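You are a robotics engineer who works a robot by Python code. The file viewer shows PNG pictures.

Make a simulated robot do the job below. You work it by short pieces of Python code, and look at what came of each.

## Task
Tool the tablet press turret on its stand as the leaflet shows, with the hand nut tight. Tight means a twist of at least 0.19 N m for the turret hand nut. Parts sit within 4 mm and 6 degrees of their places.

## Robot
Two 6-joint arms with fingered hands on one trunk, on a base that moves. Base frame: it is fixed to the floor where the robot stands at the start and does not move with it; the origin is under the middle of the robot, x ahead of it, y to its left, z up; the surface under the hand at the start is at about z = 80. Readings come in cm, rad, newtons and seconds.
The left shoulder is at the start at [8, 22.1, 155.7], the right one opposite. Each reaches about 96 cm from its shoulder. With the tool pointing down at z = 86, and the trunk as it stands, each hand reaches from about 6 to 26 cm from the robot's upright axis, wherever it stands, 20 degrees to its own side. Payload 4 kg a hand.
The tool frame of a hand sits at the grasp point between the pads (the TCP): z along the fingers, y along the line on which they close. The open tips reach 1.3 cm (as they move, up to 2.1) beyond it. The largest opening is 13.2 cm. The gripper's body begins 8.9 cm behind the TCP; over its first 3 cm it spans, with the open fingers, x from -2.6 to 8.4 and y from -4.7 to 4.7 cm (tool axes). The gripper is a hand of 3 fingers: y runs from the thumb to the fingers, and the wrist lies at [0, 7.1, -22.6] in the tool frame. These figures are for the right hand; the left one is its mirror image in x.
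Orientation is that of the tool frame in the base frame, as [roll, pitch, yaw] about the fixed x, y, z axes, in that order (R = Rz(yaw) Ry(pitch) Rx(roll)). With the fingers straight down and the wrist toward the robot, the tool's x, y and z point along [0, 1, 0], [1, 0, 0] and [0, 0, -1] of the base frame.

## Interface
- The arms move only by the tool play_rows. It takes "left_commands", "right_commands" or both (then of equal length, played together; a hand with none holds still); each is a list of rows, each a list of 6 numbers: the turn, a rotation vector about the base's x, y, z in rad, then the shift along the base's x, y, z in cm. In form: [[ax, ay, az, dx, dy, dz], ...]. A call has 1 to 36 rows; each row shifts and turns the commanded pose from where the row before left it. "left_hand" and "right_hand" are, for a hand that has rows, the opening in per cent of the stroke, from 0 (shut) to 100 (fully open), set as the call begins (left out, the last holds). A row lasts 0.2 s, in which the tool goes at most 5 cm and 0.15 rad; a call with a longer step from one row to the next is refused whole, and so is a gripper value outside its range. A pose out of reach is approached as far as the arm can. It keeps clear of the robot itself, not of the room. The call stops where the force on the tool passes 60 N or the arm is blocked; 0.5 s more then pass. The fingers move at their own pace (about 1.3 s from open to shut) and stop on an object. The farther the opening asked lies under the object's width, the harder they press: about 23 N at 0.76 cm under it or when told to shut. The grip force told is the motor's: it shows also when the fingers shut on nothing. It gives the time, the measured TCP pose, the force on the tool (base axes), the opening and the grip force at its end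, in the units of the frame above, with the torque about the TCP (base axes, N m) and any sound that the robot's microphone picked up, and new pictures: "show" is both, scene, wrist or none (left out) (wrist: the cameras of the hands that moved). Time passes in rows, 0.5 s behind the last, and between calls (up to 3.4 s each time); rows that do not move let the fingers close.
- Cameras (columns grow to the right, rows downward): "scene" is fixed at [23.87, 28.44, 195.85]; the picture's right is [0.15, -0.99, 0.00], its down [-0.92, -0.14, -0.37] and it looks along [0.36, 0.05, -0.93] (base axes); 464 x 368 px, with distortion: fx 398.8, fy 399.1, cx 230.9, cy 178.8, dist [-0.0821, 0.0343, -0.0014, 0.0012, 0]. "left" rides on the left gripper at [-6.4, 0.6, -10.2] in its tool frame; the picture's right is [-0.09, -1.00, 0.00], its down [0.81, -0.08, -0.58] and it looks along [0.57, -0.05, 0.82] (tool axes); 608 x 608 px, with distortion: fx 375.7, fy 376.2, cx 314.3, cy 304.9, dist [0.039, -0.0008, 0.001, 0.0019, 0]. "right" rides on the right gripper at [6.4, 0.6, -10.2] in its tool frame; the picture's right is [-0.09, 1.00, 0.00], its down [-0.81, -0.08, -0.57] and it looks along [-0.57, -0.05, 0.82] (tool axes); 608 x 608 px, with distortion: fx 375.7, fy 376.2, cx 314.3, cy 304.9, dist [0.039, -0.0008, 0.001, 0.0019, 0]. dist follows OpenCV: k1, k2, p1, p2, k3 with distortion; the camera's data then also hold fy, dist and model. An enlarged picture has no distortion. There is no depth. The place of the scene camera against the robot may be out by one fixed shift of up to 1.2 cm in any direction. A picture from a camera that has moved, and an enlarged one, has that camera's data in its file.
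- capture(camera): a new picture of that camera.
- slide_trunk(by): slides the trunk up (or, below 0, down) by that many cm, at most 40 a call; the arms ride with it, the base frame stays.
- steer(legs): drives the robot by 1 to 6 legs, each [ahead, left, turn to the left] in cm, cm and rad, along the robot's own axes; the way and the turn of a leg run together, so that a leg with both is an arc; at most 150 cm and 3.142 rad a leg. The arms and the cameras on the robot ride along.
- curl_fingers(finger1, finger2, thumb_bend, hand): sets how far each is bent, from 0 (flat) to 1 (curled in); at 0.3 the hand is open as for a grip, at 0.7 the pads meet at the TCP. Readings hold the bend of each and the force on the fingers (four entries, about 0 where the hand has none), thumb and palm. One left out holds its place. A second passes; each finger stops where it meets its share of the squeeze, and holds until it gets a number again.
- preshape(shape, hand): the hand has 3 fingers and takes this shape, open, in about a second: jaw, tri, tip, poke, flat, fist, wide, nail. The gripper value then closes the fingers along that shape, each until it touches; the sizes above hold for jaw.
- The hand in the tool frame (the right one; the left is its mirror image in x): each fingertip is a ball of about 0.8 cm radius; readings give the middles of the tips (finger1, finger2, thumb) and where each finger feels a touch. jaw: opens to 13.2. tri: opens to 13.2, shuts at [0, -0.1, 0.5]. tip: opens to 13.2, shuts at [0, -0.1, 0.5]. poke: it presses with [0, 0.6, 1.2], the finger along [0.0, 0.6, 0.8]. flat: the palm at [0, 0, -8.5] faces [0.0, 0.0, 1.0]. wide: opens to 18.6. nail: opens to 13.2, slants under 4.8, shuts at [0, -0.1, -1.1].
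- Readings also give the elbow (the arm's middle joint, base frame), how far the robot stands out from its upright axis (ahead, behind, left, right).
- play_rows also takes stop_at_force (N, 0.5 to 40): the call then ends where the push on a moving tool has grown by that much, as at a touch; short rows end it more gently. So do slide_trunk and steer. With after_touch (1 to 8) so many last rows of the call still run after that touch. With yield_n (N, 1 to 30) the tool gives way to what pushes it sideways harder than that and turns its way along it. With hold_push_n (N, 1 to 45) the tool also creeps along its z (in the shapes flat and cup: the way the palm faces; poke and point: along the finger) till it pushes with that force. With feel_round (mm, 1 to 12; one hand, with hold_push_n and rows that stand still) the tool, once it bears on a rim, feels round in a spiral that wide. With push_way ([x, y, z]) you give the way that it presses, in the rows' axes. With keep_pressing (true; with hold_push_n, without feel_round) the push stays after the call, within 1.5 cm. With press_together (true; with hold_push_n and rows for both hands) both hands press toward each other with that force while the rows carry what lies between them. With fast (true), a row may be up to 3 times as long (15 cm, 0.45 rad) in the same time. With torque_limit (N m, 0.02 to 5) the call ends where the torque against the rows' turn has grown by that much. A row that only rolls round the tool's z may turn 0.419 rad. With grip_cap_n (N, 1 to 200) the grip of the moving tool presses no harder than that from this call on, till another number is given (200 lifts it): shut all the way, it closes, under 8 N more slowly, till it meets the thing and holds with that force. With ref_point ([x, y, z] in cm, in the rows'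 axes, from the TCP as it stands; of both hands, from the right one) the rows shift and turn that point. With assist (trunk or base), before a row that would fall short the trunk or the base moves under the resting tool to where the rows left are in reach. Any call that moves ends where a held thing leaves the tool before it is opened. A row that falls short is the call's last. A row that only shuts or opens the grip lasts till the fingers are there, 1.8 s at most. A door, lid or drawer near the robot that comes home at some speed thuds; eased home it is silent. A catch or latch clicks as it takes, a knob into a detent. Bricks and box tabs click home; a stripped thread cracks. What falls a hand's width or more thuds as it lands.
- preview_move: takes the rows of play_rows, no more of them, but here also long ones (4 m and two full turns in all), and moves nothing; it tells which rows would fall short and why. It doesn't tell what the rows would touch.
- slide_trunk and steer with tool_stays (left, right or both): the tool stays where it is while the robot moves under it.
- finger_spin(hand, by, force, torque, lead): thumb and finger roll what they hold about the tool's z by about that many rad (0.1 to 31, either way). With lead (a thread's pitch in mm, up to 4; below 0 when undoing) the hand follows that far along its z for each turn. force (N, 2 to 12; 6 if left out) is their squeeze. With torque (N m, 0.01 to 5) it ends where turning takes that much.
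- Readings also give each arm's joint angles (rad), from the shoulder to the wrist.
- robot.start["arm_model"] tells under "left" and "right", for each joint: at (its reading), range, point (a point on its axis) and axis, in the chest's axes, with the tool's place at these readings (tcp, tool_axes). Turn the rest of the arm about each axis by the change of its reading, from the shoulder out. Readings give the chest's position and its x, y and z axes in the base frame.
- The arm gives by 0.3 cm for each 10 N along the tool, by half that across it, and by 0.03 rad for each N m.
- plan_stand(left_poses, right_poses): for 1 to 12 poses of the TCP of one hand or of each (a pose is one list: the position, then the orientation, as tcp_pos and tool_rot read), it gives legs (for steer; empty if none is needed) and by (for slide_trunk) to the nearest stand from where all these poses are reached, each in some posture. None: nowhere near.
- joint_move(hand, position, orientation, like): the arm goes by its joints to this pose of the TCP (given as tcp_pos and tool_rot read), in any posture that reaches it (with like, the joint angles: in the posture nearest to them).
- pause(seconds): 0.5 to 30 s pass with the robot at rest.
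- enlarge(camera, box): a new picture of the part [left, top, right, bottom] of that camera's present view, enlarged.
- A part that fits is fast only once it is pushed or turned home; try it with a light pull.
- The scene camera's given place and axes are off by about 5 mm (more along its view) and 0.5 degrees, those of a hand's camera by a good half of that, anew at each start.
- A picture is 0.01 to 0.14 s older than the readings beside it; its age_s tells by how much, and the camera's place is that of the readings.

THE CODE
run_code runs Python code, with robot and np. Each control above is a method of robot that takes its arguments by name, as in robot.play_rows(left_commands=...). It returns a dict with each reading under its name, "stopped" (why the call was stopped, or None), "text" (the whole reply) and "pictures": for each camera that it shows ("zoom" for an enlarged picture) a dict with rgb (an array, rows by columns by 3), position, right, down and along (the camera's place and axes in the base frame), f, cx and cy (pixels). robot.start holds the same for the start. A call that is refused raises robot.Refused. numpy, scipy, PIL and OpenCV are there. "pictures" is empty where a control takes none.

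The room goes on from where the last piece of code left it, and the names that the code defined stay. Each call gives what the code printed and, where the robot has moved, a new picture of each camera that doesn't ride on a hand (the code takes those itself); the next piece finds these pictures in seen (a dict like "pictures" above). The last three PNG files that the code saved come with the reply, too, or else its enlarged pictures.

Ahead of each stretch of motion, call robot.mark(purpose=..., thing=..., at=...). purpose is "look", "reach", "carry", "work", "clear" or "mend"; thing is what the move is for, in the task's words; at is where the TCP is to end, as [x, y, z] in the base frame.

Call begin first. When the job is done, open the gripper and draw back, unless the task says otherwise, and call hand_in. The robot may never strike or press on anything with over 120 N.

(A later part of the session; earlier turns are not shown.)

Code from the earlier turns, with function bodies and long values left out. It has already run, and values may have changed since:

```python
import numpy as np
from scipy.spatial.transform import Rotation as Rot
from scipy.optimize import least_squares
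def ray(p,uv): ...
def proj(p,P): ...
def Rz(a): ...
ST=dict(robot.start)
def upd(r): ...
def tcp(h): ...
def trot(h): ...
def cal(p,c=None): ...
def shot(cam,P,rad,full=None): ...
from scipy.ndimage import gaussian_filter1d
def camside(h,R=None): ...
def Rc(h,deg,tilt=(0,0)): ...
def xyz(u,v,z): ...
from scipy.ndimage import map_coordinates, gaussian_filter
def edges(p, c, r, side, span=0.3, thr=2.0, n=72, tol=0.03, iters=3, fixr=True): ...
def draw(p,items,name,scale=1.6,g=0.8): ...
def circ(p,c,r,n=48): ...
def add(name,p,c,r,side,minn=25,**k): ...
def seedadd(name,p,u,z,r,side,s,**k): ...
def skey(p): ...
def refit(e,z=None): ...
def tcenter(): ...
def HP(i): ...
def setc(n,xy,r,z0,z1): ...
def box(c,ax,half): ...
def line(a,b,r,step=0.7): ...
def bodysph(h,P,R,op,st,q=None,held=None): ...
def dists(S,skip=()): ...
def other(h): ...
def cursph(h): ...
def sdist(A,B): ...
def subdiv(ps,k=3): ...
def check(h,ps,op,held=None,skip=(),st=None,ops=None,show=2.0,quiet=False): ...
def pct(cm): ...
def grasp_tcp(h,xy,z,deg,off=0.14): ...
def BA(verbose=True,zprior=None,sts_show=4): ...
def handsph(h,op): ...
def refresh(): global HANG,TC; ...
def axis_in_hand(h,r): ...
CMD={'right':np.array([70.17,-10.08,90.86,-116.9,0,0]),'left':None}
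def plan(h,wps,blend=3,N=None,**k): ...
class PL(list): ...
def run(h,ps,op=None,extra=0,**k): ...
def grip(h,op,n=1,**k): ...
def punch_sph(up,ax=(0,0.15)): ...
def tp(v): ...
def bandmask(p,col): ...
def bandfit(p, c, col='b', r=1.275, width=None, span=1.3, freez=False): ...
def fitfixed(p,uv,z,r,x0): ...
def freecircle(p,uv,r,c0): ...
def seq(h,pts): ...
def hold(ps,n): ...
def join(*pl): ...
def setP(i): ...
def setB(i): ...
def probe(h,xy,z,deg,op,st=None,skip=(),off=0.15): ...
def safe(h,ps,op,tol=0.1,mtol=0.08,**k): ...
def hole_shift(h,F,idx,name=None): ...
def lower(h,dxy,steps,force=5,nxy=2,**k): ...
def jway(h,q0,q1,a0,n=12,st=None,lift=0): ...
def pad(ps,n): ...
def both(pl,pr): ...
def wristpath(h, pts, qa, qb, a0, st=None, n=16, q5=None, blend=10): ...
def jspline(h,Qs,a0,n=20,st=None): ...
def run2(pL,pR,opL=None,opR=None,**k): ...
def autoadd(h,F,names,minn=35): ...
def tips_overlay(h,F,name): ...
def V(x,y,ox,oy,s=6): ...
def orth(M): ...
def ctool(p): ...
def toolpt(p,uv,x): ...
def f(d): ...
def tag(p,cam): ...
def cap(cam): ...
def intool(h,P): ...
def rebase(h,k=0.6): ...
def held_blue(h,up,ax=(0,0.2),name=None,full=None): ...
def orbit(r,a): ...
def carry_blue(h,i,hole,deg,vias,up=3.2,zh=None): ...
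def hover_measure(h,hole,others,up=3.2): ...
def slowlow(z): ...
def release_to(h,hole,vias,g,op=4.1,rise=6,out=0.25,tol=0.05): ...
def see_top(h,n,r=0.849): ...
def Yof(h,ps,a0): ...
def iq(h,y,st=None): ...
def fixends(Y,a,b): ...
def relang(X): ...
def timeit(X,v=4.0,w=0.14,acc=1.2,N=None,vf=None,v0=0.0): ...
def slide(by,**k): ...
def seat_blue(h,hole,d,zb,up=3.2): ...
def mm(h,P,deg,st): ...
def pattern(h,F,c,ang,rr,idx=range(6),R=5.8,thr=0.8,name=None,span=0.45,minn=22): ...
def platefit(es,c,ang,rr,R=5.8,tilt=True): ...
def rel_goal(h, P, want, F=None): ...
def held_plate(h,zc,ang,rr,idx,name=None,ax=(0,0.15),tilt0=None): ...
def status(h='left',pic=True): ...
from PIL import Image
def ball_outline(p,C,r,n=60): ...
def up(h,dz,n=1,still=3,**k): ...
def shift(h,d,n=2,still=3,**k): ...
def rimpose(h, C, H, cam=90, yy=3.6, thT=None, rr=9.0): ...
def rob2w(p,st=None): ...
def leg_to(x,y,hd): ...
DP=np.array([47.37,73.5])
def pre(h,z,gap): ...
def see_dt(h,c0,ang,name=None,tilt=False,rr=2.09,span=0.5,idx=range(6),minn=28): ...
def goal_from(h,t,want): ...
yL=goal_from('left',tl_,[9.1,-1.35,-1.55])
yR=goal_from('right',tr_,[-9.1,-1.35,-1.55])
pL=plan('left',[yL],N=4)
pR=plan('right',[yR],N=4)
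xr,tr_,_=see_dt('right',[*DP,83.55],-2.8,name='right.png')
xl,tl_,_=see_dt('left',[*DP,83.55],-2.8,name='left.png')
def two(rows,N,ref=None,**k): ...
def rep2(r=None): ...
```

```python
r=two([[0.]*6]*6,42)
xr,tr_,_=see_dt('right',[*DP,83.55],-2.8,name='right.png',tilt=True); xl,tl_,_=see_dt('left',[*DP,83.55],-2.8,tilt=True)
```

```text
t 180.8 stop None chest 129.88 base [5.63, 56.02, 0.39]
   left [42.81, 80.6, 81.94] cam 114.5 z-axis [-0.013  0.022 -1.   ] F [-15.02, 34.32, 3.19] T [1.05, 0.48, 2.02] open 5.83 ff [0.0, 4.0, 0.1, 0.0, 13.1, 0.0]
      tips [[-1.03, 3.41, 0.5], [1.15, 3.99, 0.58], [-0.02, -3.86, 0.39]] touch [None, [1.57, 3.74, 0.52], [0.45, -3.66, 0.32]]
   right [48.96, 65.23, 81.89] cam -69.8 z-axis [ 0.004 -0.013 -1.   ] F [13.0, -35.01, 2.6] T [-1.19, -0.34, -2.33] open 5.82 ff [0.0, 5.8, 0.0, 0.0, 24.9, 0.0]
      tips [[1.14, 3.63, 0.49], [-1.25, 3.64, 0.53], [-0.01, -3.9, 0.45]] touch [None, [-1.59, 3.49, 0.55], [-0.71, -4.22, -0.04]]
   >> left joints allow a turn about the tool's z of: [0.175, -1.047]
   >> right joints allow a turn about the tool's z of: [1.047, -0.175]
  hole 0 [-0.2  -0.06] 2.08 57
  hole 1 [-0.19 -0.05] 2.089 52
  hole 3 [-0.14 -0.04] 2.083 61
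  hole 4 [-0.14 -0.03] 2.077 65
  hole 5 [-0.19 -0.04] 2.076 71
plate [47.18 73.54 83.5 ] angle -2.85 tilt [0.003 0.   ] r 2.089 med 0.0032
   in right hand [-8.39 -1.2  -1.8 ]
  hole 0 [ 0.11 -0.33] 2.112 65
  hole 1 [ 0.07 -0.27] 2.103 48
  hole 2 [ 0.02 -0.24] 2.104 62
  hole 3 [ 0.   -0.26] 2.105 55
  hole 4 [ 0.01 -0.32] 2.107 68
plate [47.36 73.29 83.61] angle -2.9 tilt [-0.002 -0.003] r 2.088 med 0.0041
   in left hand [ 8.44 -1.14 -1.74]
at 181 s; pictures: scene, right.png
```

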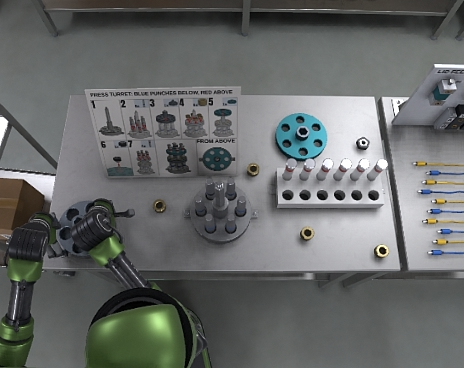

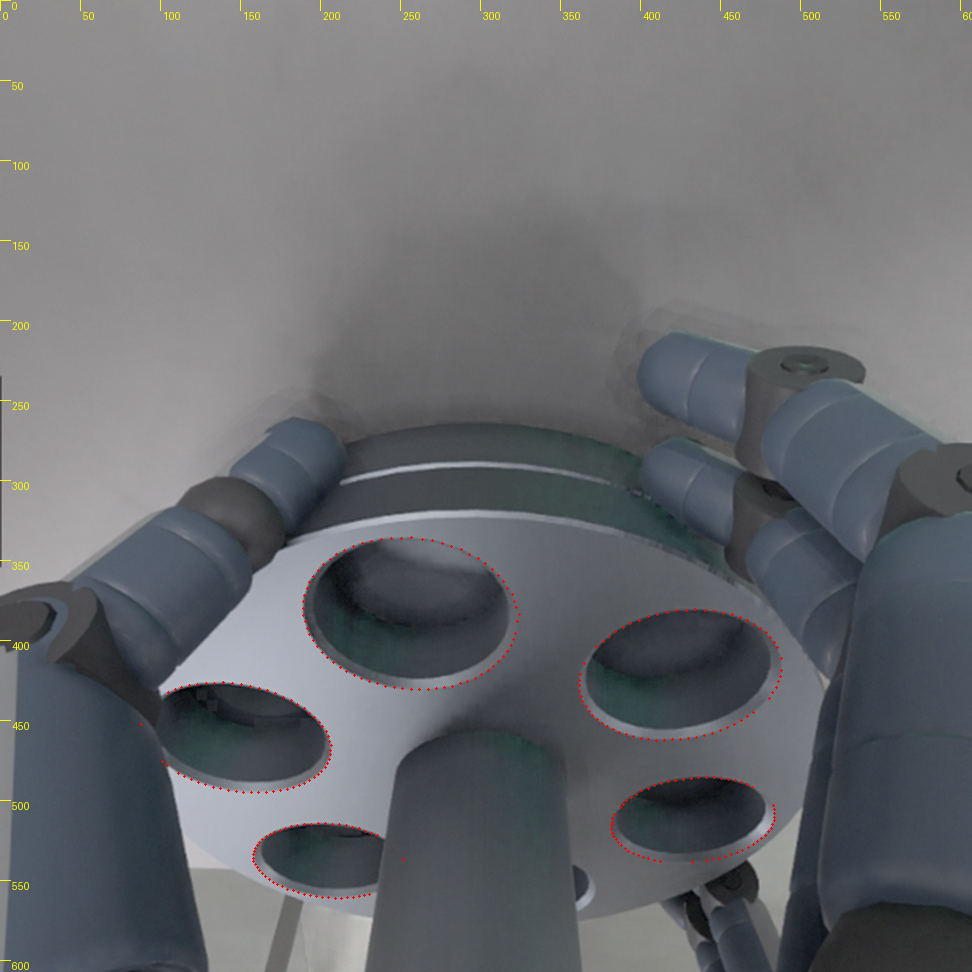

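```python
print(ST['left_wrist_force'],ST['right_wrist_force'])
for i in range(2):
    r=upd(robot.pause(seconds=0.5)); rep2(r); print(ST['left_wrist_force'],ST['right_wrist_force'])
a=np.hstack([cap('left')['rgb'],cap('right')['rgb']]); Image.fromarray(a).resize((1824,912),Image.LANCZOS).save('ab.png')
```

```text
[-17.1, 39.7, 1.8] [17.4, -44.4, 4.1]
t 181.3 stop None chest 129.88 base [5.62, 56.02, 0.39]
   left [42.83, 80.55, 81.98] cam 114.7 z-axis [-0.012  0.028 -1.   ] F [-12.7, 30.61, 2.77] T [0.33, -0.06, 1.12] open 5.81 ff [0.0, 4.3, 0.1, 0.0, 31.9, 0.1]
      tips [[-1.2, 3.15, 0.4], [1.19, 3.9, 0.52], [-0.02, -3.86, 0.39]] touch [None, [1.5, 3.8, 0.82], [0.47, -4.19, 0.87]]
   right [48.96, 65.42, 81.87] cam -70.1 z-axis [ 0.01  -0.022 -1.   ] F [10.97, -33.63, 2.96] T [-0.4, -0.17, -1.07] open 5.64 ff [0.0, 4.7, 0.0, 0.0, 30.6, 0.0]
      tips [[1.17, 3.63, 0.38], [-1.2, 3.55, 0.52], [0.03, -3.7, 0.38]] touch [None, [-1.62, 3.59, 1.26], [-0.53, -4.03, 1.25]]
[-12.4, 31.6, 2.8] [10.5, -33.2, 2.7]
t 181.8 stop None chest 129.88 base [5.62, 56.02, 0.39]
   left [42.82, 80.55, 81.95] cam 114.7 z-axis [-0.012  0.028 -1.   ] F [-12.65, 31.21, 2.61] T [0.31, -0.02, 1.23] open 5.86 ff [0.0, 3.5, 0.0, 0.0, 31.7, 0.0]
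      tips [[-1.2, 3.33, 0.46], [1.19, 3.9, 0.52], [-0.04, -3.99, 0.36]] touch [None, [1.51, 3.82, 0.83], [0.44, -4.28, 0.95]]
   right [48.96, 65.43, 81.91] cam -70.0 z-axis [ 0.013 -0.021 -1.   ] F [9.84, -33.62, 3.59] T [-0.35, -0.33, -1.02] open 5.55 ff [0.1, 4.6, 0.0, 0.0, 30.3, 0.0]
      tips [[1.17, 3.63, 0.38], [-1.2, 3.55, 0.52], [-0.03, -3.7, 0.52]] touch [None, [-1.65, 3.67, 1.21], [-0.51, -4.04, 1.29]]
[-11.2, 30.8, 2.4] [9.8, -33.1, 3.1]
at 182 s; pictures: scene, ab.png
```

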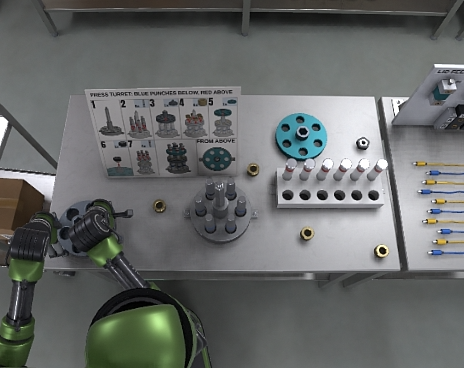

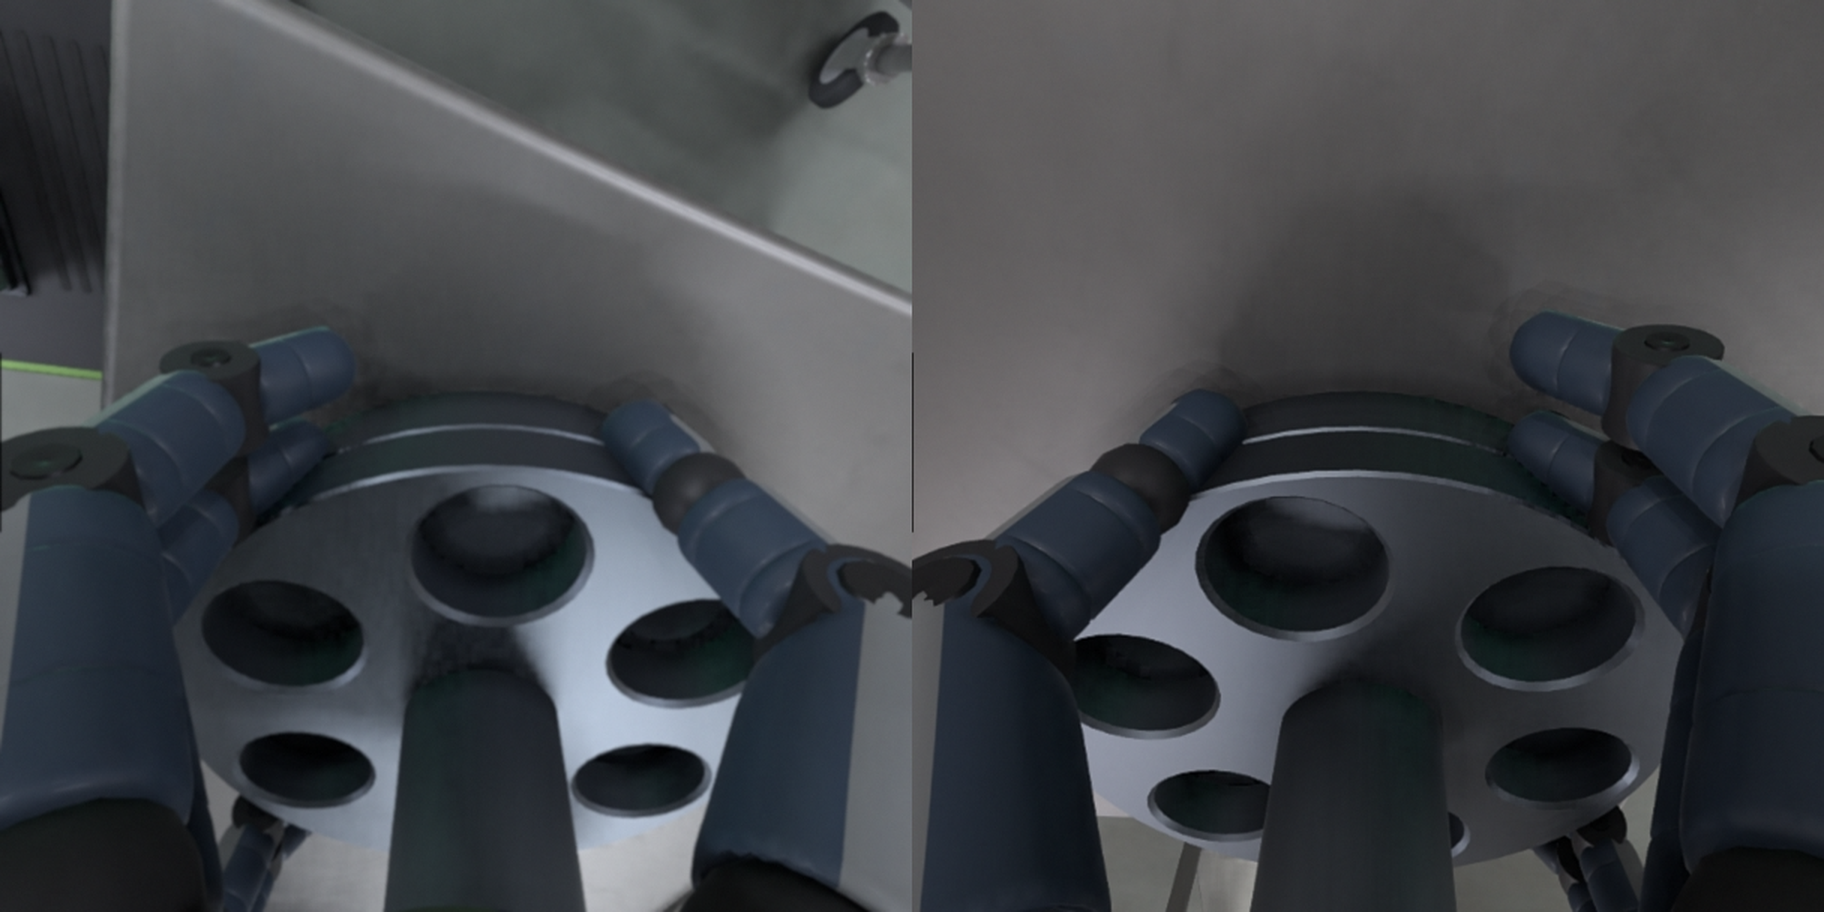

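```python
xr0,tr0,_=see_dt('right',[*DP,83.55],-2.8,tilt=True); xl0,tl0,_=see_dt('left',[*DP,83.55],-2.8,tilt=True)
robot.mark(purpose='carry',thing='die table',at=[42.8,80.6,84.0])
r=two([[0,0,0,0,0,0.5],[0,0,0,0,0,1.0],[0,0,0,0,0,0.5]]+[[0.]*6]*3,42); print(ST['left_wrist_force'],ST['right_wrist_force'])
a=np.hstack([cap('left')['rgb'],cap('right')['rgb']]); Image.fromarray(a).resize((1824,912),Image.LANCZOS).save('ab.png')
def see_held(h,t0,ang,**k):
    return see_dt(h,tcp(h)+trot(h)@np.array(t0),ang,tilt=True,**k)
xr,tr_,_=see_held('right',tr0,-2.8); xl,tl_,_=see_held('left',tl0,-2.8)
```

```text
hole 0 [-0.14 -0.03] 2.1 52
  hole 1 [-0.1   0.03] 2.101 53
  hole 3 [-0.19  0.09] 2.102 66
  hole 4 [-0.23  0.03] 2.1 61
  hole 5 [-0.2  -0.03] 2.101 71
plate [47.22 73.45 83.6 ] angle -3.34 tilt [0. 0.] r 2.089 med 0.0033
   in right hand [-8.25 -1.22 -1.82]
  hole 0 [-0.01 -0.23] 2.078 62
  hole 1 [ 0.04 -0.24] 2.067 50
  hole 2 [ 0.07 -0.16] 2.078 64
  hole 3 [ 0.05 -0.1 ] 2.076 47
  hole 4 [-0.02 -0.09] 2.074 65
plate [47.43 73.27 83.5 ] angle -3.34 tilt [-0.    -0.002] r 2.087 med 0.0039
   in left hand [ 8.16 -1.14 -1.75]
t 183.6 stop None chest 129.83 base [5.62, 56.02, 0.39]
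   left [42.91, 80.34, 83.45] cam 115.1 z-axis [-0.028  0.031 -0.999] F [-14.85, 38.7, -6.92] T [0.38, 0.28, 1.4] open 5.84 ff [0.0, 5.3, 0.1, 0.0, 37.0, 0.0]
      tips [[-1.2, 3.33, 0.46], [1.23, 3.88, 0.5], [-0.04, -3.99, 0.36]] touch [None, [1.39, 3.6, 0.47], [0.47, -4.3, 1.17]]
   right [48.95, 65.55, 83.39] cam -70.6 z-axis [ 0.005 -0.03  -1.   ] F [14.67, -38.43, -7.75] T [-0.51, -0.08, -1.34] open 5.8 ff [0.1, 5.9, 0.1, 0.0, 38.0, 0.1]
      tips [[1.25, 3.16, 0.53], [-1.22, 3.73, 0.46], [-0.04, -4.03, 0.52]] touch [None, [-1.49, 3.63, 0.54], [-0.51, -4.36, 1.1]]
   >> left joints allow a turn about the tool's z of: [0.175, -0.698]
   >> right joints allow a turn about the tool's z of: [0.698, -0.175]
[-15.2, 38.4, -7.0] [15.9, -38.6, -8.6]
  hole 0 [-0.23 -0.48] 1.998 45
  hole 1 [-0.15 -0.24] 2.09 30
  hole 3 [ 0.29 -1.23] 2.058 37
  hole 5 [ 0.03 -0.58] 2.048 46
plate [47.24 73.46 84.64] angle -2.01 tilt [ 0.023 -0.045] r 2.088 med 0.0072
   in right hand [-8.16 -1.19 -1.64]
  hole 0 [ 0.12 -0.15] 2.055 41
  hole 1 [ 0.02 -0.03] 2.105 38
  hole 2 [-0.07  0.06] 2.058 47
  hole 3 [-0.16  0.25] 2.098 37
  hole 4 [-0.19  0.37] 2.133 36
plate [47.39 73.44 84.82] angle -2.35 tilt [ 0.019 -0.042] r 2.087 med 0.0101
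   in left hand [ 8.19 -1.11 -1.55]
at 184 s; pictures: scene, ab.png
```

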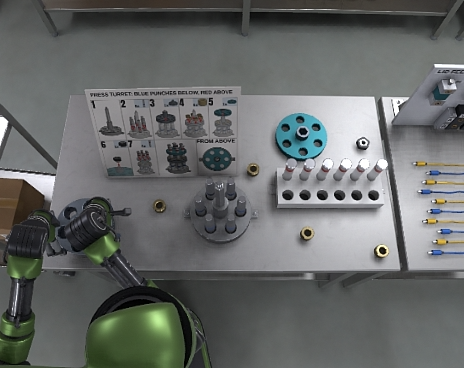

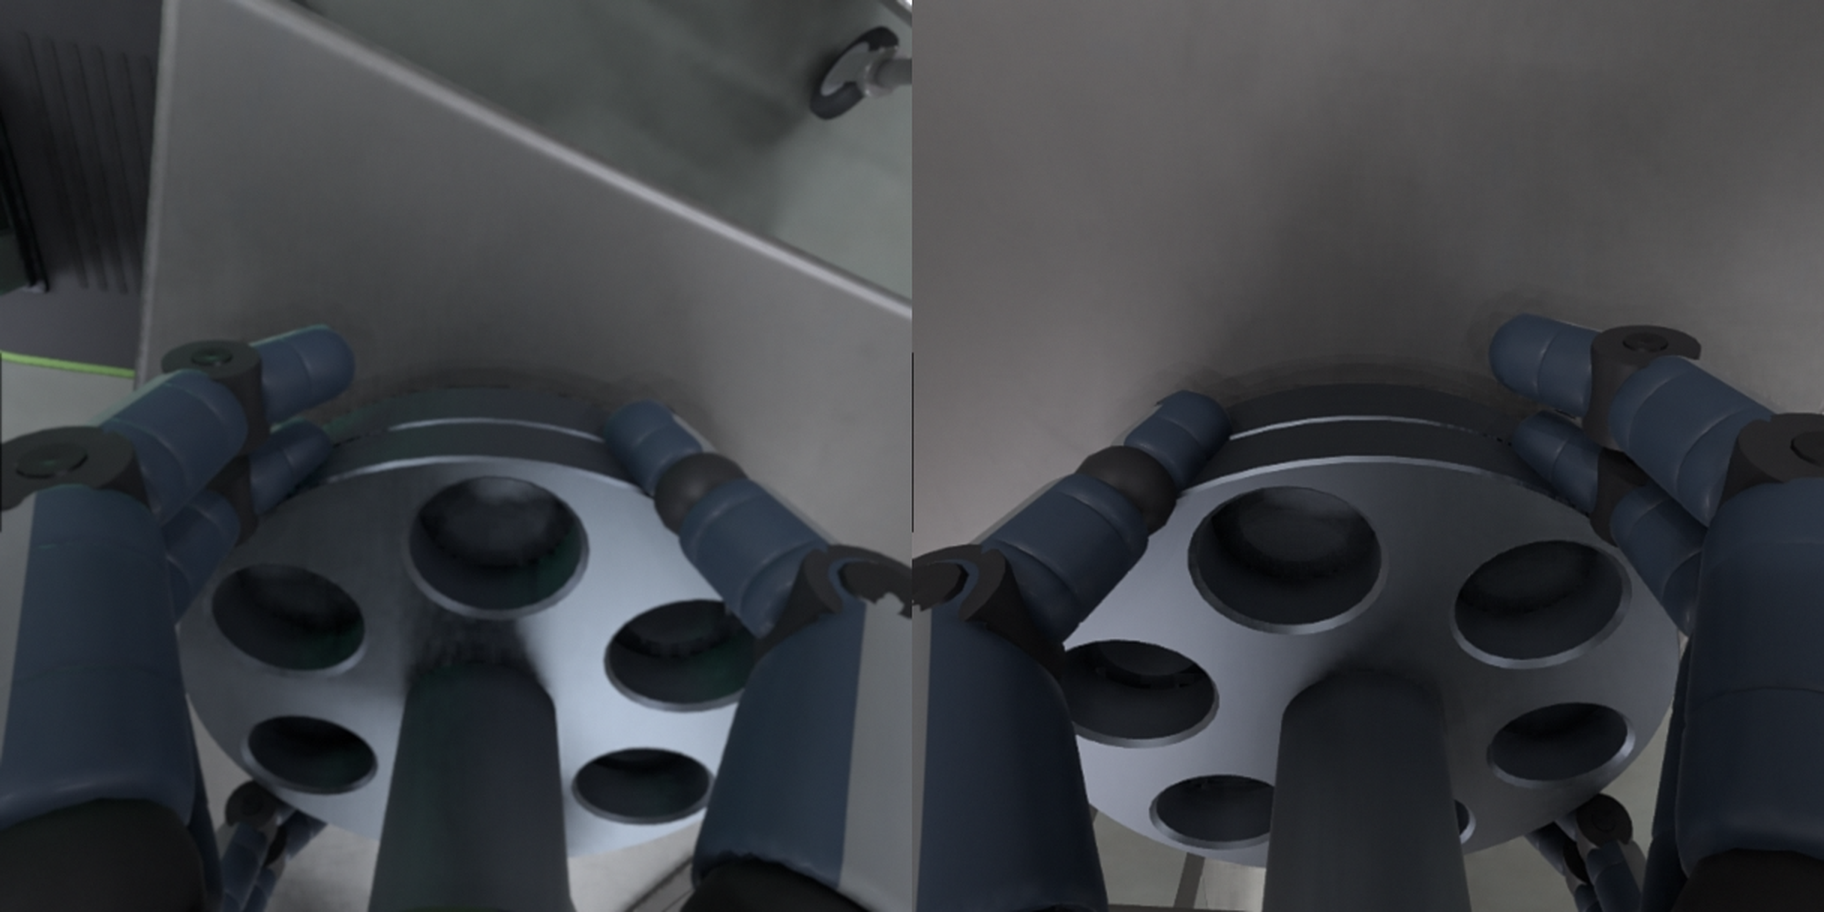

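```python
def Mx(x): return Rot.from_rotvec([x[4],x[5],0]).as_matrix()@Rz(np.radians(x[3]))
def edge3(p,c,M,r,side,sp,thr=0.8,n=60):
    q=cal(p); img=p.setdefault('_sm',gaussian_filter(p['rgb'].astype(float),(0.9,0.9,0))); H,W=img.shape[:2]; pts=[]
    for a in np.arange(n)*2*np.pi/n:
        d=M@np.array([np.cos(a),np.sin(a),0]); e=proj(q,np.array([c+d*(r+side*sp),c+d*(r-side*sp)])); Lp=np.linalg.norm(e[1]-e[0]); m=max(8,int(Lp*4)); uv=np.linspace(e[0],e[1],m)
        if uv.min()<2 or uv[:,0].max()>W-3 or uv[:,1].max()>H-3: continue
        pr=np.array([map_coordinates(img[...,j],[uv[:,1],uv[:,0]],order=1) for j in range(3)]).T
        g=gaussian_filter1d(np.linalg.norm(np.gradient(pr,axis=0),axis=1),1.5)/(Lp/(m-1))
        ii=[i for i in range(1,m-1) if g[i]>=g[i-1] and g[i]>g[i+1] and g[i]>max(thr,0.2*g.max())]
        if ii: pts.append(uv[ii[0]])
    return np.array(pts)
def fit6(h,x0,rr=2.09,name=None,idx=range(6),spans=(0.45,0.3,0.2,0.12),R=5.8,side=1,F=None,quiet=False,thr=0.8,free=True):
    F=F or cap(h); x=np.r_[np.array(x0,float)[:6],rr]; pics={}
    for i in idx:
        try: pics[i]=shot(h,x[:3]+Mx(x)@(R*np.array([np.cos(i*np.pi/3),np.sin(i*np.pi/3),0])),rr+0.8,F)
        except Exception as e: pass
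    for sp in spans:
        M=Mx(x); data=[]
        for i,p in pics.items():
            uv=edge3(p,x[:3]+M@(R*np.array([np.cos(i*np.pi/3),np.sin(i*np.pi/3),0])),M,x[6],side,sp,thr)
            if len(uv)>8: data.append((i,np.array(cal(p)['position']),ray(cal(p),uv)))
        def f(x,pts=False):
            M=Mx(x); out=[]; PP=[]
            for i,o,d in data:
                oo=M.T@(o-x[:3]); dd=d@M; P=oo[:2]-dd[:,:2]*(oo[2]/dd[:,2])[:,None]; out.append(np.linalg.norm(P-R*np.array([np.cos(i*np.pi/3),np.sin(i*np.pi/3)]),axis=1)-x[6]); PP.append(np.c_[P,np.zeros(len(P))]@M.T+x[:3])
            if pts: return out,PP
            return np.r_[np.concatenate(out),(x[6]-rr)*1,x[4:6]*(0 if free else 100)]
        x=least_squares(f,x,loss='cauchy',f_scale=max(0.015,sp/6)).x
    out,PP=f(x,True); inl=[int((np.abs(o)<0.03).sum()) for o in out]; t=F['Rt'].T@(x[:3]-F['tcp']); ax=F['Rt'].T@Mx(x)[:,2]
    if not quiet: print(h,'centre',np.round(x[:3],2),'ang',round(x[3],2),'tilt',np.round(x[4:6],4),'r',round(x[6],3),'inl',inl,'| in hand',np.round(t,2),np.round(ax[:2],3))
    if name: draw(F,[proj(cal(F),P[np.abs(o)<0.03]) for o,P in zip(out,PP) if (np.abs(o)<0.03).any()],name,1.6,g=0.6)
    return x,F
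XR,_=fit6('right',xr,name='right.png'); XL,_=fit6('left',xl,name='left.png')
r=upd(robot.pause(seconds=1.0)); rep2(r)
XR,_=fit6('right',XR); XL,_=fit6('left',XL)
```

```text
right centre [47.24 73.44 84.65] ang -2.12 tilt [ 0.021 -0.048] r 2.089 inl [45, 44, 20, 56, 46, 57] | in hand [-8.13 -1.18 -1.66] [0.035 0.059]
left centre [47.39 73.46 84.83] ang -2.14 tilt [ 0.022 -0.046] r 2.087 inl [52, 42, 55, 45, 56] | in hand [ 8.17 -1.12 -1.57] [-0.04   0.066]
t 184.6 stop None chest 129.83 base [5.62, 56.02, 0.39]
   left [42.91, 80.34, 83.43] cam 115.1 z-axis [-0.028  0.031 -0.999] F [-14.94, 38.65, -7.11] T [0.43, 0.31, 1.38] open 5.84 ff [0.0, 5.4, 0.1, 0.0, 37.0, 0.0]
      tips [[-1.2, 3.33, 0.46], [1.23, 3.88, 0.5], [-0.04, -3.99, 0.36]] touch [None, [1.44, 3.61, 0.47], [0.53, -4.22, 1.15]]
   right [48.94, 65.55, 83.37] cam -70.6 z-axis [ 0.005 -0.03  -1.   ] F [15.26, -38.96, -7.67] T [-0.52, -0.04, -1.35] open 5.81 ff [0.1, 6.4, 0.0, 0.0, 37.6, 0.0]
      tips [[1.21, 3.34, 0.54], [-1.22, 3.73, 0.46], [-0.04, -4.03, 0.52]] touch [None, [-1.39, 3.6, 0.5], [-0.5, -4.27, 1.05]]
right centre [47.25 73.45 84.62] ang -2.09 tilt [ 0.023 -0.048] r 2.089 inl [44, 46, 15, 59, 43, 56] | in hand [-8.13 -1.2  -1.64] [0.037 0.06 ]
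left centre [47.4  73.45 84.81] ang -2.12 tilt [ 0.024 -0.046] r 2.087 inl [53, 42, 56, 45, 52] | in hand [ 8.18 -1.11 -1.56] [-0.039  0.067]
at 185 s; pictures: scene, right.png, left.png
```

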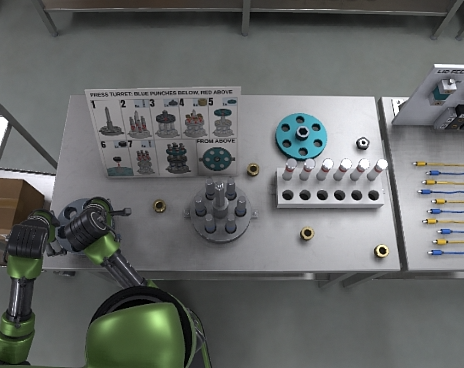

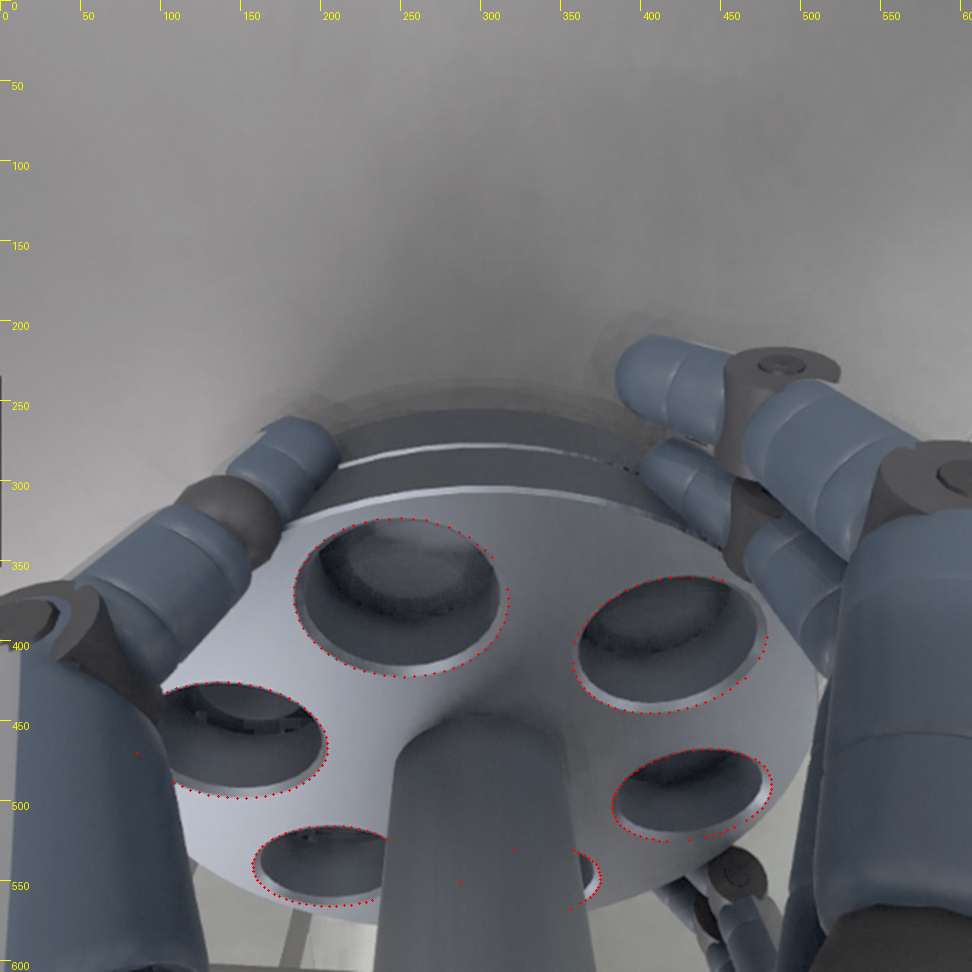

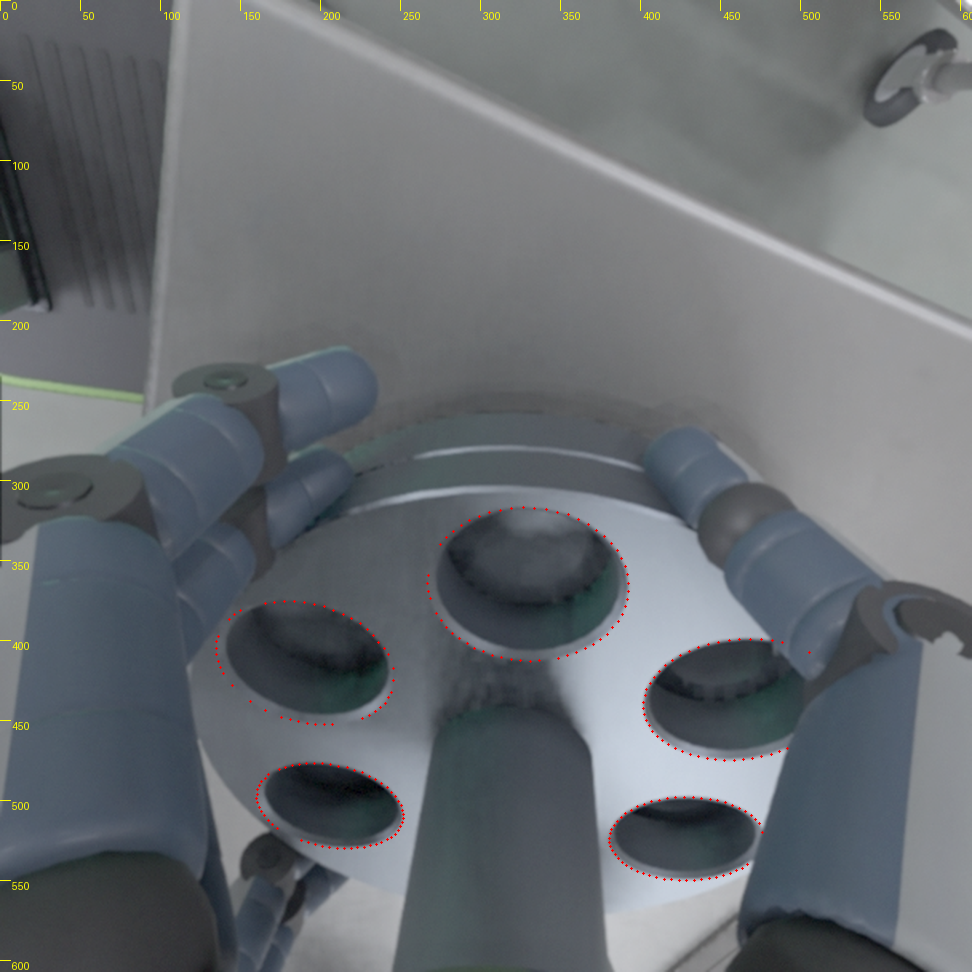

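```python
def two2(rl,rr_,N,**k):
    r=upd(robot.play_rows(left_commands=rl,right_commands=rr_,hold_push_n=N,press_together=True,**k)); rep2(r); return r
robot.mark(purpose='mend',thing='die table',at=[42.8,80.5,81.9])
dz=[-0.6,-0.9,-0.5,0,0,0,0]; yw=[0,0,0.01,0.025,0.025,0,0]
r=two2([[0,0,a,0,0,d] for a,d in zip(yw,dz)],[[0,0,-a,0,0,d] for a,d in zip(yw,dz)],42)
XR,_=fit6('right',np.r_[XR[:2],83.55,XR[3],0.005,-0.01]); XL,_=fit6('left',np.r_[XL[:2],83.55,XL[3],0.005,-0.01],name='left.png')
```

```text
t 185.9 stop stopped in row 4 (right hand): the force on the tool passed its limit at 88 N (the readings are from after the stop); the commanded pose is now the measured one chest 130.01 base [5.62, 56.02, 0.39]
   left [42.87, 80.47, 82.41] cam 115.9 z-axis [-0.018  0.034 -0.999] F [-3.5, 9.3, 2.6] T [0.04, 0.02, 0.1] open 5.66 ff [0.0, 4.5, 0.1, 0.1, 6.4, 0.1]
      tips [[-1.22, 3.28, 0.48], [1.23, 3.88, 0.5], [-0.01, -3.75, 0.4]] touch [None, [1.49, 3.82, 0.84], [0.35, -3.77, 0.6]]
   right [48.91, 65.54, 82.24] cam -71.3 z-axis [ 0.01  -0.028 -1.   ] F [3.3, -8.1, 2.2] T [-0.02, 0.04, 0.01] open 5.55 ff [0.1, 4.4, 0.0, 0.1, 4.7, 0.0]
      tips [[1.2, 3.09, 0.51], [-1.19, 3.76, 0.53], [0.01, -3.81, 0.34]] touch [None, [-1.65, 3.71, 1.17], [-0.35, -3.88, 0.72]]
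   >> left joints allow a turn about the tool's z of: [0.175, -1.047]
   >> right joints allow a turn about the tool's z of: [1.047, -0.175]
   >> stops so far: 1, the hardest at 88 N
   >> stopped in row 4 (right hand): the force on the tool passed its limit at 88 N (the readings are from after the stop); the commanded pose is now the measured one
right centre [47.48 73.71 83.49] ang -2.46 tilt [-0.001  0.003] r 2.089 inl [49, 43, 17, 54, 48, 57] | in hand [-8.2  -1.26 -1.5 ] [ 0.029 -0.001]
left centre [47.75 73.5  83.49] ang -2.1 tilt [-0.001  0.001] r 2.088 inl [55, 40, 53, 49, 55, 3] | in hand [ 8.2  -1.15 -1.43] [-0.038  0.001]
at 186 s; hardest force stop 88 N; pictures: scene, left.png
```

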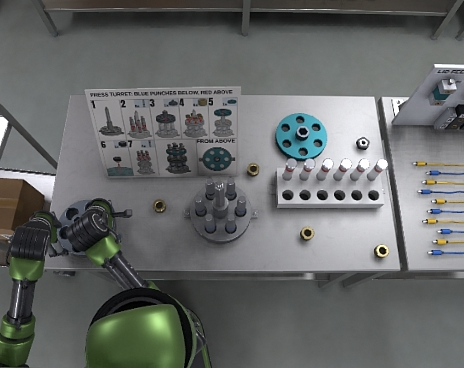

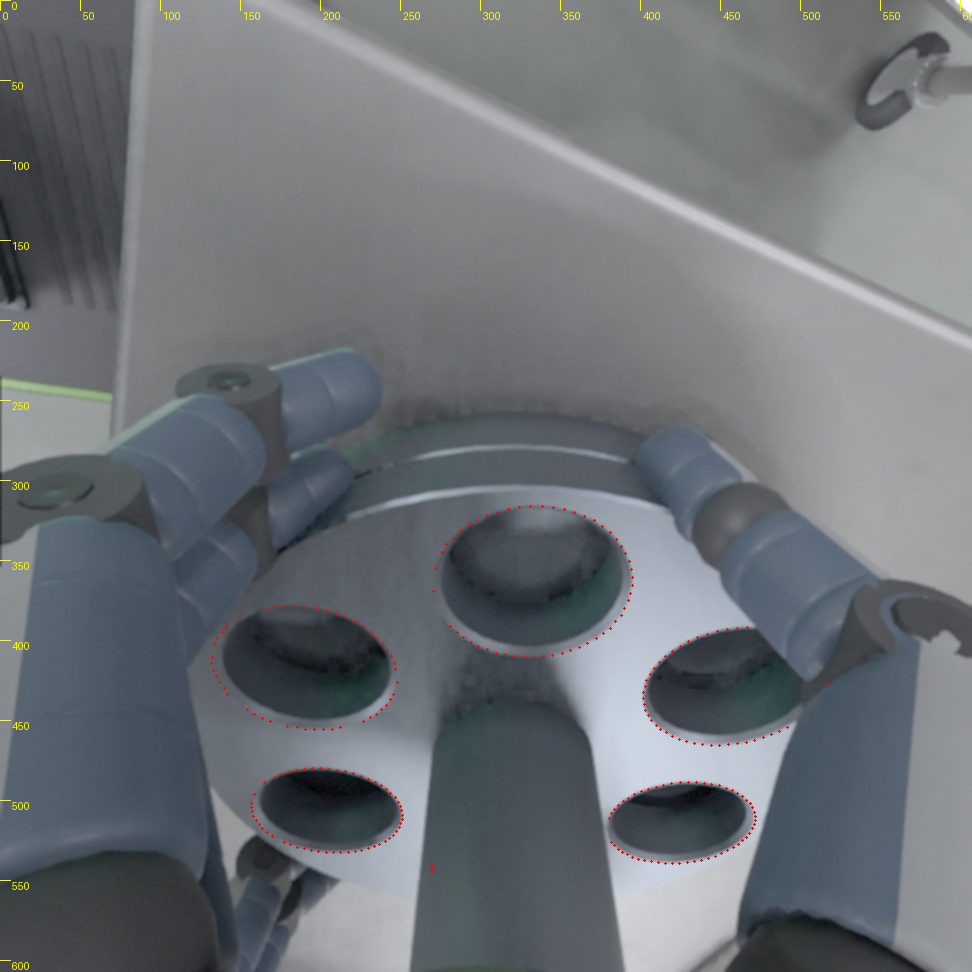

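```python
wl_=np.array([-0.034,-0.018,0])*1.4/2; wr_=np.array([0.028,0.010,0])*1.4/2
r=two2([[*wl_,0,0,0]]*2+[[0.]*6]*4,[[*wr_,0,0,0]]*2+[[0.]*6]*4,26); print(ST['left_wrist_force'],ST['right_wrist_force'])
XR,_=fit6('right',XR); XL,_=fit6('left',XL,name='left.png')
```

```text
t 187.3 stop None chest 129.98 base [5.62, 56.02, 0.39]
   left [42.85, 80.52, 82.15] cam 117.0 z-axis [-0.006  0.    -1.   ] F [-10.08, 21.63, 1.81] T [0.29, 0.06, 0.72] open 5.73 ff [0.1, 4.1, 0.0, 0.0, 20.4, 0.1]
      tips [[-1.23, 3.29, 0.5], [1.13, 3.74, 0.52], [0.03, -3.9, 0.39]] touch [None, [1.53, 3.71, 0.97], [0.54, -4.08, 1.1]]
   right [48.92, 65.64, 82.23] cam -72.1 z-axis [-0.003 -0.007 -1.   ] F [7.34, -22.97, 2.6] T [-0.2, -0.12, -0.66] open 5.7 ff [0.0, 4.8, 0.0, 0.0, 20.0, 0.0]
      tips [[1.22, 3.4, 0.47], [-1.19, 3.76, 0.53], [0.02, -3.94, 0.4]] touch [None, [-1.54, 3.64, 1.14], [-0.55, -4.09, 1.21]]
   >> left joints allow a turn about the tool's z of: [0.175, -1.047]
   >> right joints allow a turn about the tool's z of: [1.047, -0.175]
   >> stops so far: 1, the hardest at 88 N
[-11.0, 22.8, 2.0] [6.5, -23.9, 3.5]
right centre [47.44 73.57 83.49] ang -2.29 tilt [ 0.    -0.002] r 2.089 inl [50, 43, 19, 56, 51, 56] | in hand [-8.23 -1.26 -1.46] [0.006 0.004]
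left centre [47.69 73.54 83.5 ] ang -2.22 tilt [0.001 0.   ] r 2.088 inl [55, 39, 52, 43, 55, 6] | in hand [ 8.28 -1.15 -1.37] [-0.003  0.008]
at 187 s; pictures: scene, left.png
```

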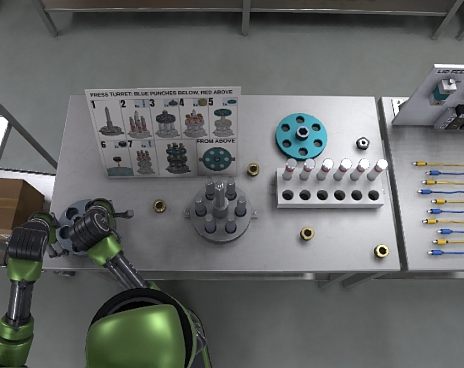

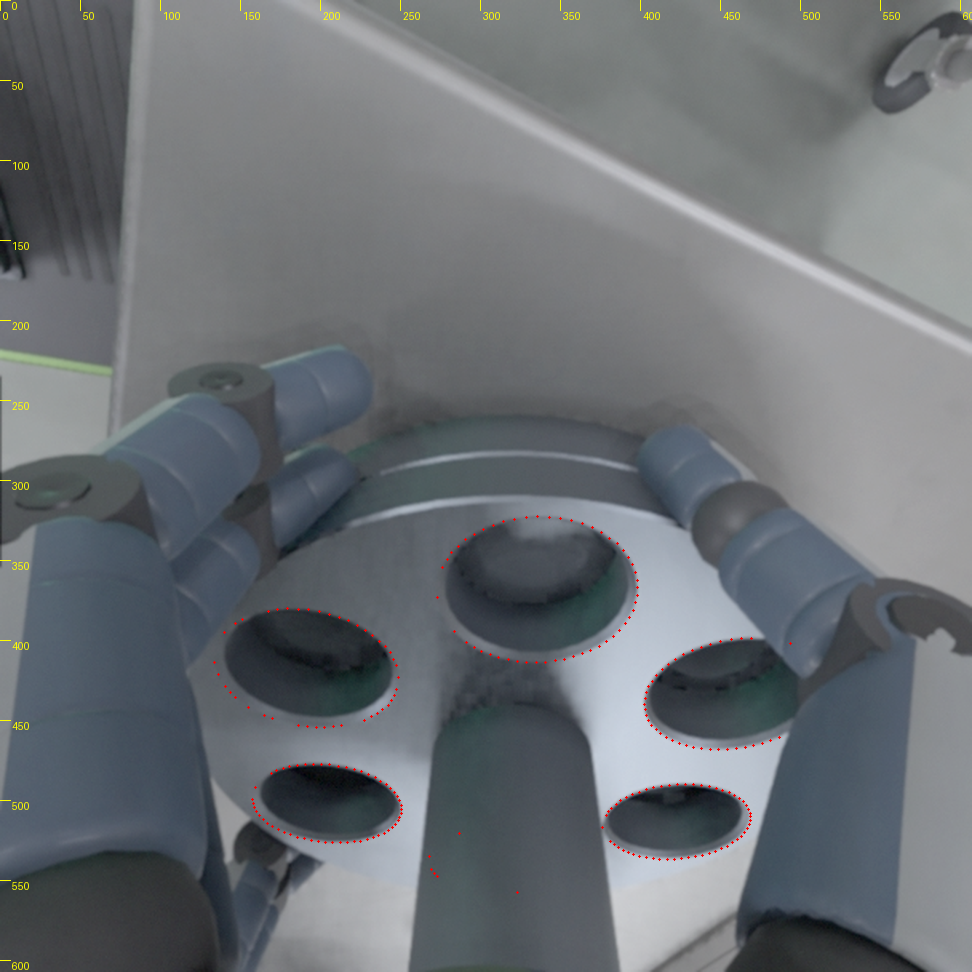

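```python
print(ST['left_bend'],ST['right_bend'])
r=upd(robot.curl_fingers(finger2=0.58,hand='left')); rep2(r); print(ST['left_bend'],ST['left_grip_force'])
```

```text
[0.54, 0.52, 0.52] [0.54, 0.52, 0.52]
t 188.2 stop None chest 129.87 base [5.62, 56.02, 0.39]
   left [42.84, 80.45, 82.18] cam 116.8 z-axis [-0.01  -0.001 -1.   ] F [-12.1, 22.04, 2.02] T [0.27, 0.11, 0.6] open 5.99 ff [0.1, 7.1, 0.1, 0.1, 20.0, 0.0]
      tips [[-1.23, 3.29, 0.5], [1.18, 3.6, 0.62], [0.04, -4.0, 0.44]] touch [None, [1.52, 3.61, 1.09], [0.44, -4.15, 1.09]]
   right [48.9, 65.65, 82.25] cam -72.1 z-axis [-0.003 -0.007 -1.   ] F [7.58, -23.69, 3.31] T [-0.22, -0.16, -0.67] open 5.71 ff [0.1, 4.9, 0.0, 0.1, 19.8, 0.0]
      tips [[1.22, 3.4, 0.47], [-1.3, 3.56, 0.57], [-0.05, -4.05, 0.45]] touch [None, [-1.46, 3.64, 1.01], [-0.49, -4.15, 1.09]]
   >> stops so far: 1, the hardest at 88 N
[0.54, 0.53, 0.51] 14.1
at 188 s; pictures: scene
```

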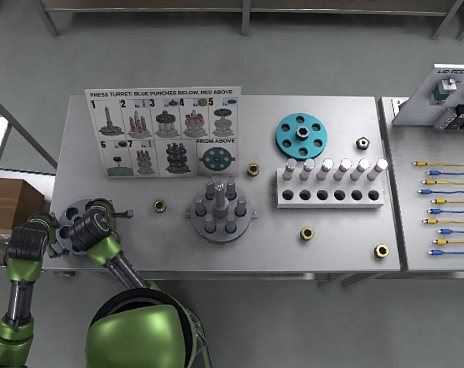

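```python
r=upd(robot.curl_fingers(finger2=0.63,hand='right')); rep2(r); print(ST['right_bend'],ST['right_grip_force'])
if ST['right_finger forces'][1]>ST['left_finger forces'][1]+1.5:
    r=upd(robot.curl_fingers(finger2=0.63,hand='left')); rep2(r); print(ST['left_bend'],ST['left_grip_force'])
XR,_=fit6('right',XR); XL,_=fit6('left',XL,name='left.png')
```

```text
t 189.1 stop None chest 129.87 base [5.63, 56.02, 0.39]
   left [42.88, 80.47, 82.19] cam 116.9 z-axis [-0.009  0.    -1.   ] F [-11.72, 22.38, 1.92] T [0.25, 0.1, 0.65] open 6.08 ff [0.0, 7.0, 0.0, 0.1, 19.6, 0.0]
      tips [[-1.23, 3.29, 0.5], [1.2, 3.33, 0.55], [-0.01, -4.15, 0.39]] touch [None, [1.47, 3.18, 0.98], [0.53, -4.27, 1.13]]
   right [49.02, 65.45, 82.22] cam -72.1 z-axis [-0.003 -0.007 -1.   ] F [7.74, -23.93, 4.42] T [-0.26, -0.15, -0.56] open 6.16 ff [0.0, 7.8, 0.0, 0.1, 19.1, 0.1]
      tips [[1.22, 3.4, 0.47], [-1.22, 3.19, 0.68], [0.05, -4.26, 0.42]] touch [None, [-1.52, 3.19, 1.3], [-0.52, -4.49, 1.12]]
   >> stops so far: 1, the hardest at 88 N
[0.54, 0.55, 0.5] 13.3
right centre [47.84 73.74 83.62] ang -0.74 tilt [ 0. -0.] r 2.089 inl [48, 39, 22, 57, 52, 51] | in hand [-8.23 -1.67 -1.36] [0.005 0.004]
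left centre [48.09 73.69 83.54] ang -0.75 tilt [-0.001 -0.001] r 2.087 inl [50, 37, 55, 46, 54, 3] | in hand [ 8.36 -1.61 -1.35] [-0.003  0.01 ]
at 189 s; pictures: scene, left.png
```

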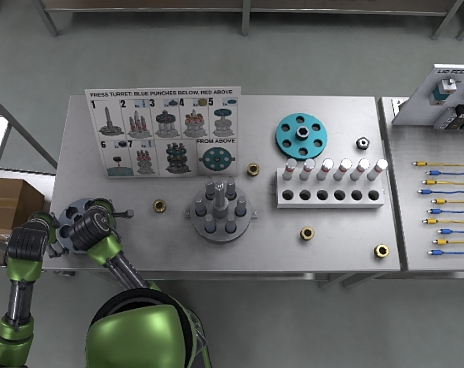

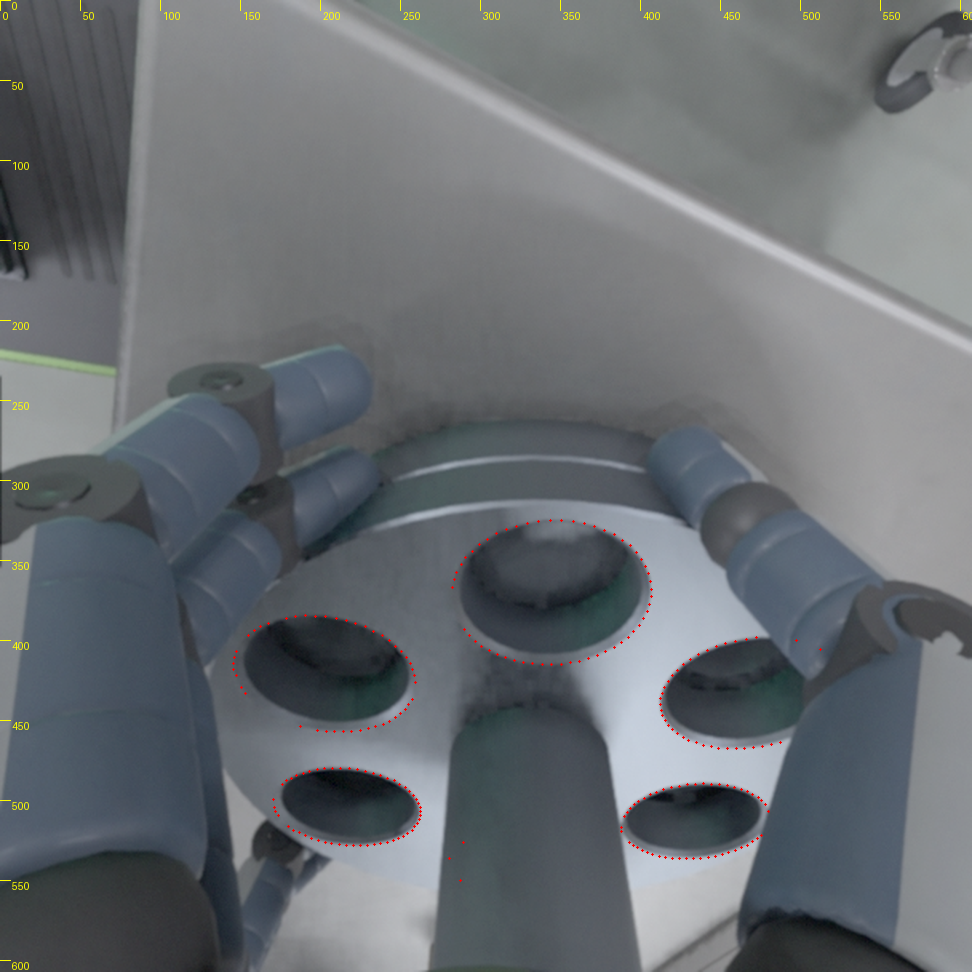

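```python
robot.mark(purpose='carry',thing='die table',at=[42.9,80.4,84.3])
r=two([[0.]*6,[0,0,0,0,0,0.9],[0,0,0,0,0,1.2],[0,0,0,0,0,0.4]]+[[0.]*6]*3,35); print(ST['left_wrist_force'],ST['right_wrist_force'])
d=np.array([0,0,1.7,0,0,0,0]); XR,_=fit6('right',XR+d); XL,_=fit6('left',XL+d,name='left.png')
```

```text
t 190.8 stop None chest 129.95 base [5.62, 56.02, 0.39]
   left [42.82, 80.32, 84.21] cam 117.5 z-axis [-0.024  0.004 -1.   ] F [-12.74, 31.25, -7.23] T [0.38, 0.3, 1.01] open 6.32 ff [0.0, 7.8, 0.0, 0.0, 27.6, 0.0]
      tips [[-1.23, 3.29, 0.5], [1.21, 3.17, 0.6], [-0.01, -4.24, 0.49]] touch [None, [1.51, 3.11, 0.9], [0.48, -4.58, 1.18]]
   right [48.95, 65.63, 84.15] cam -72.9 z-axis [-0.01 -0.02 -1.  ] F [12.84, -31.28, -7.49] T [-0.48, 0.01, -1.04] open 6.39 ff [0.0, 8.0, 0.1, 0.0, 27.6, 0.0]
      tips [[1.22, 3.4, 0.47], [-1.19, 3.09, 0.75], [-0.05, -4.49, 0.36]] touch [None, [-1.34, 2.94, 0.89], [-0.45, -4.73, 1.03]]
   >> left joints allow a turn about the tool's z of: [0.175, -0.873]
   >> right joints allow a turn about the tool's z of: [0.873, -0.175]
   >> stops so far: 1, the hardest at 88 N
[-13.0, 32.1, -8.1] [14.5, -33.2, -7.1]
right centre [48.02 73.84 85.29] ang -0.7 tilt [ 0.022 -0.029] r 2.09 inl [44, 39, 26, 58, 45, 53] | in hand [-8.12 -1.72 -1.34] [0.028 0.051]
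left centre [48.12 73.62 85.36] ang -0.73 tilt [ 0.022 -0.03 ] r 2.088 inl [47, 37, 53, 43, 54] | in hand [ 8.3  -1.66 -1.19] [-0.008  0.056]
at 191 s; pictures: scene, left.png
```

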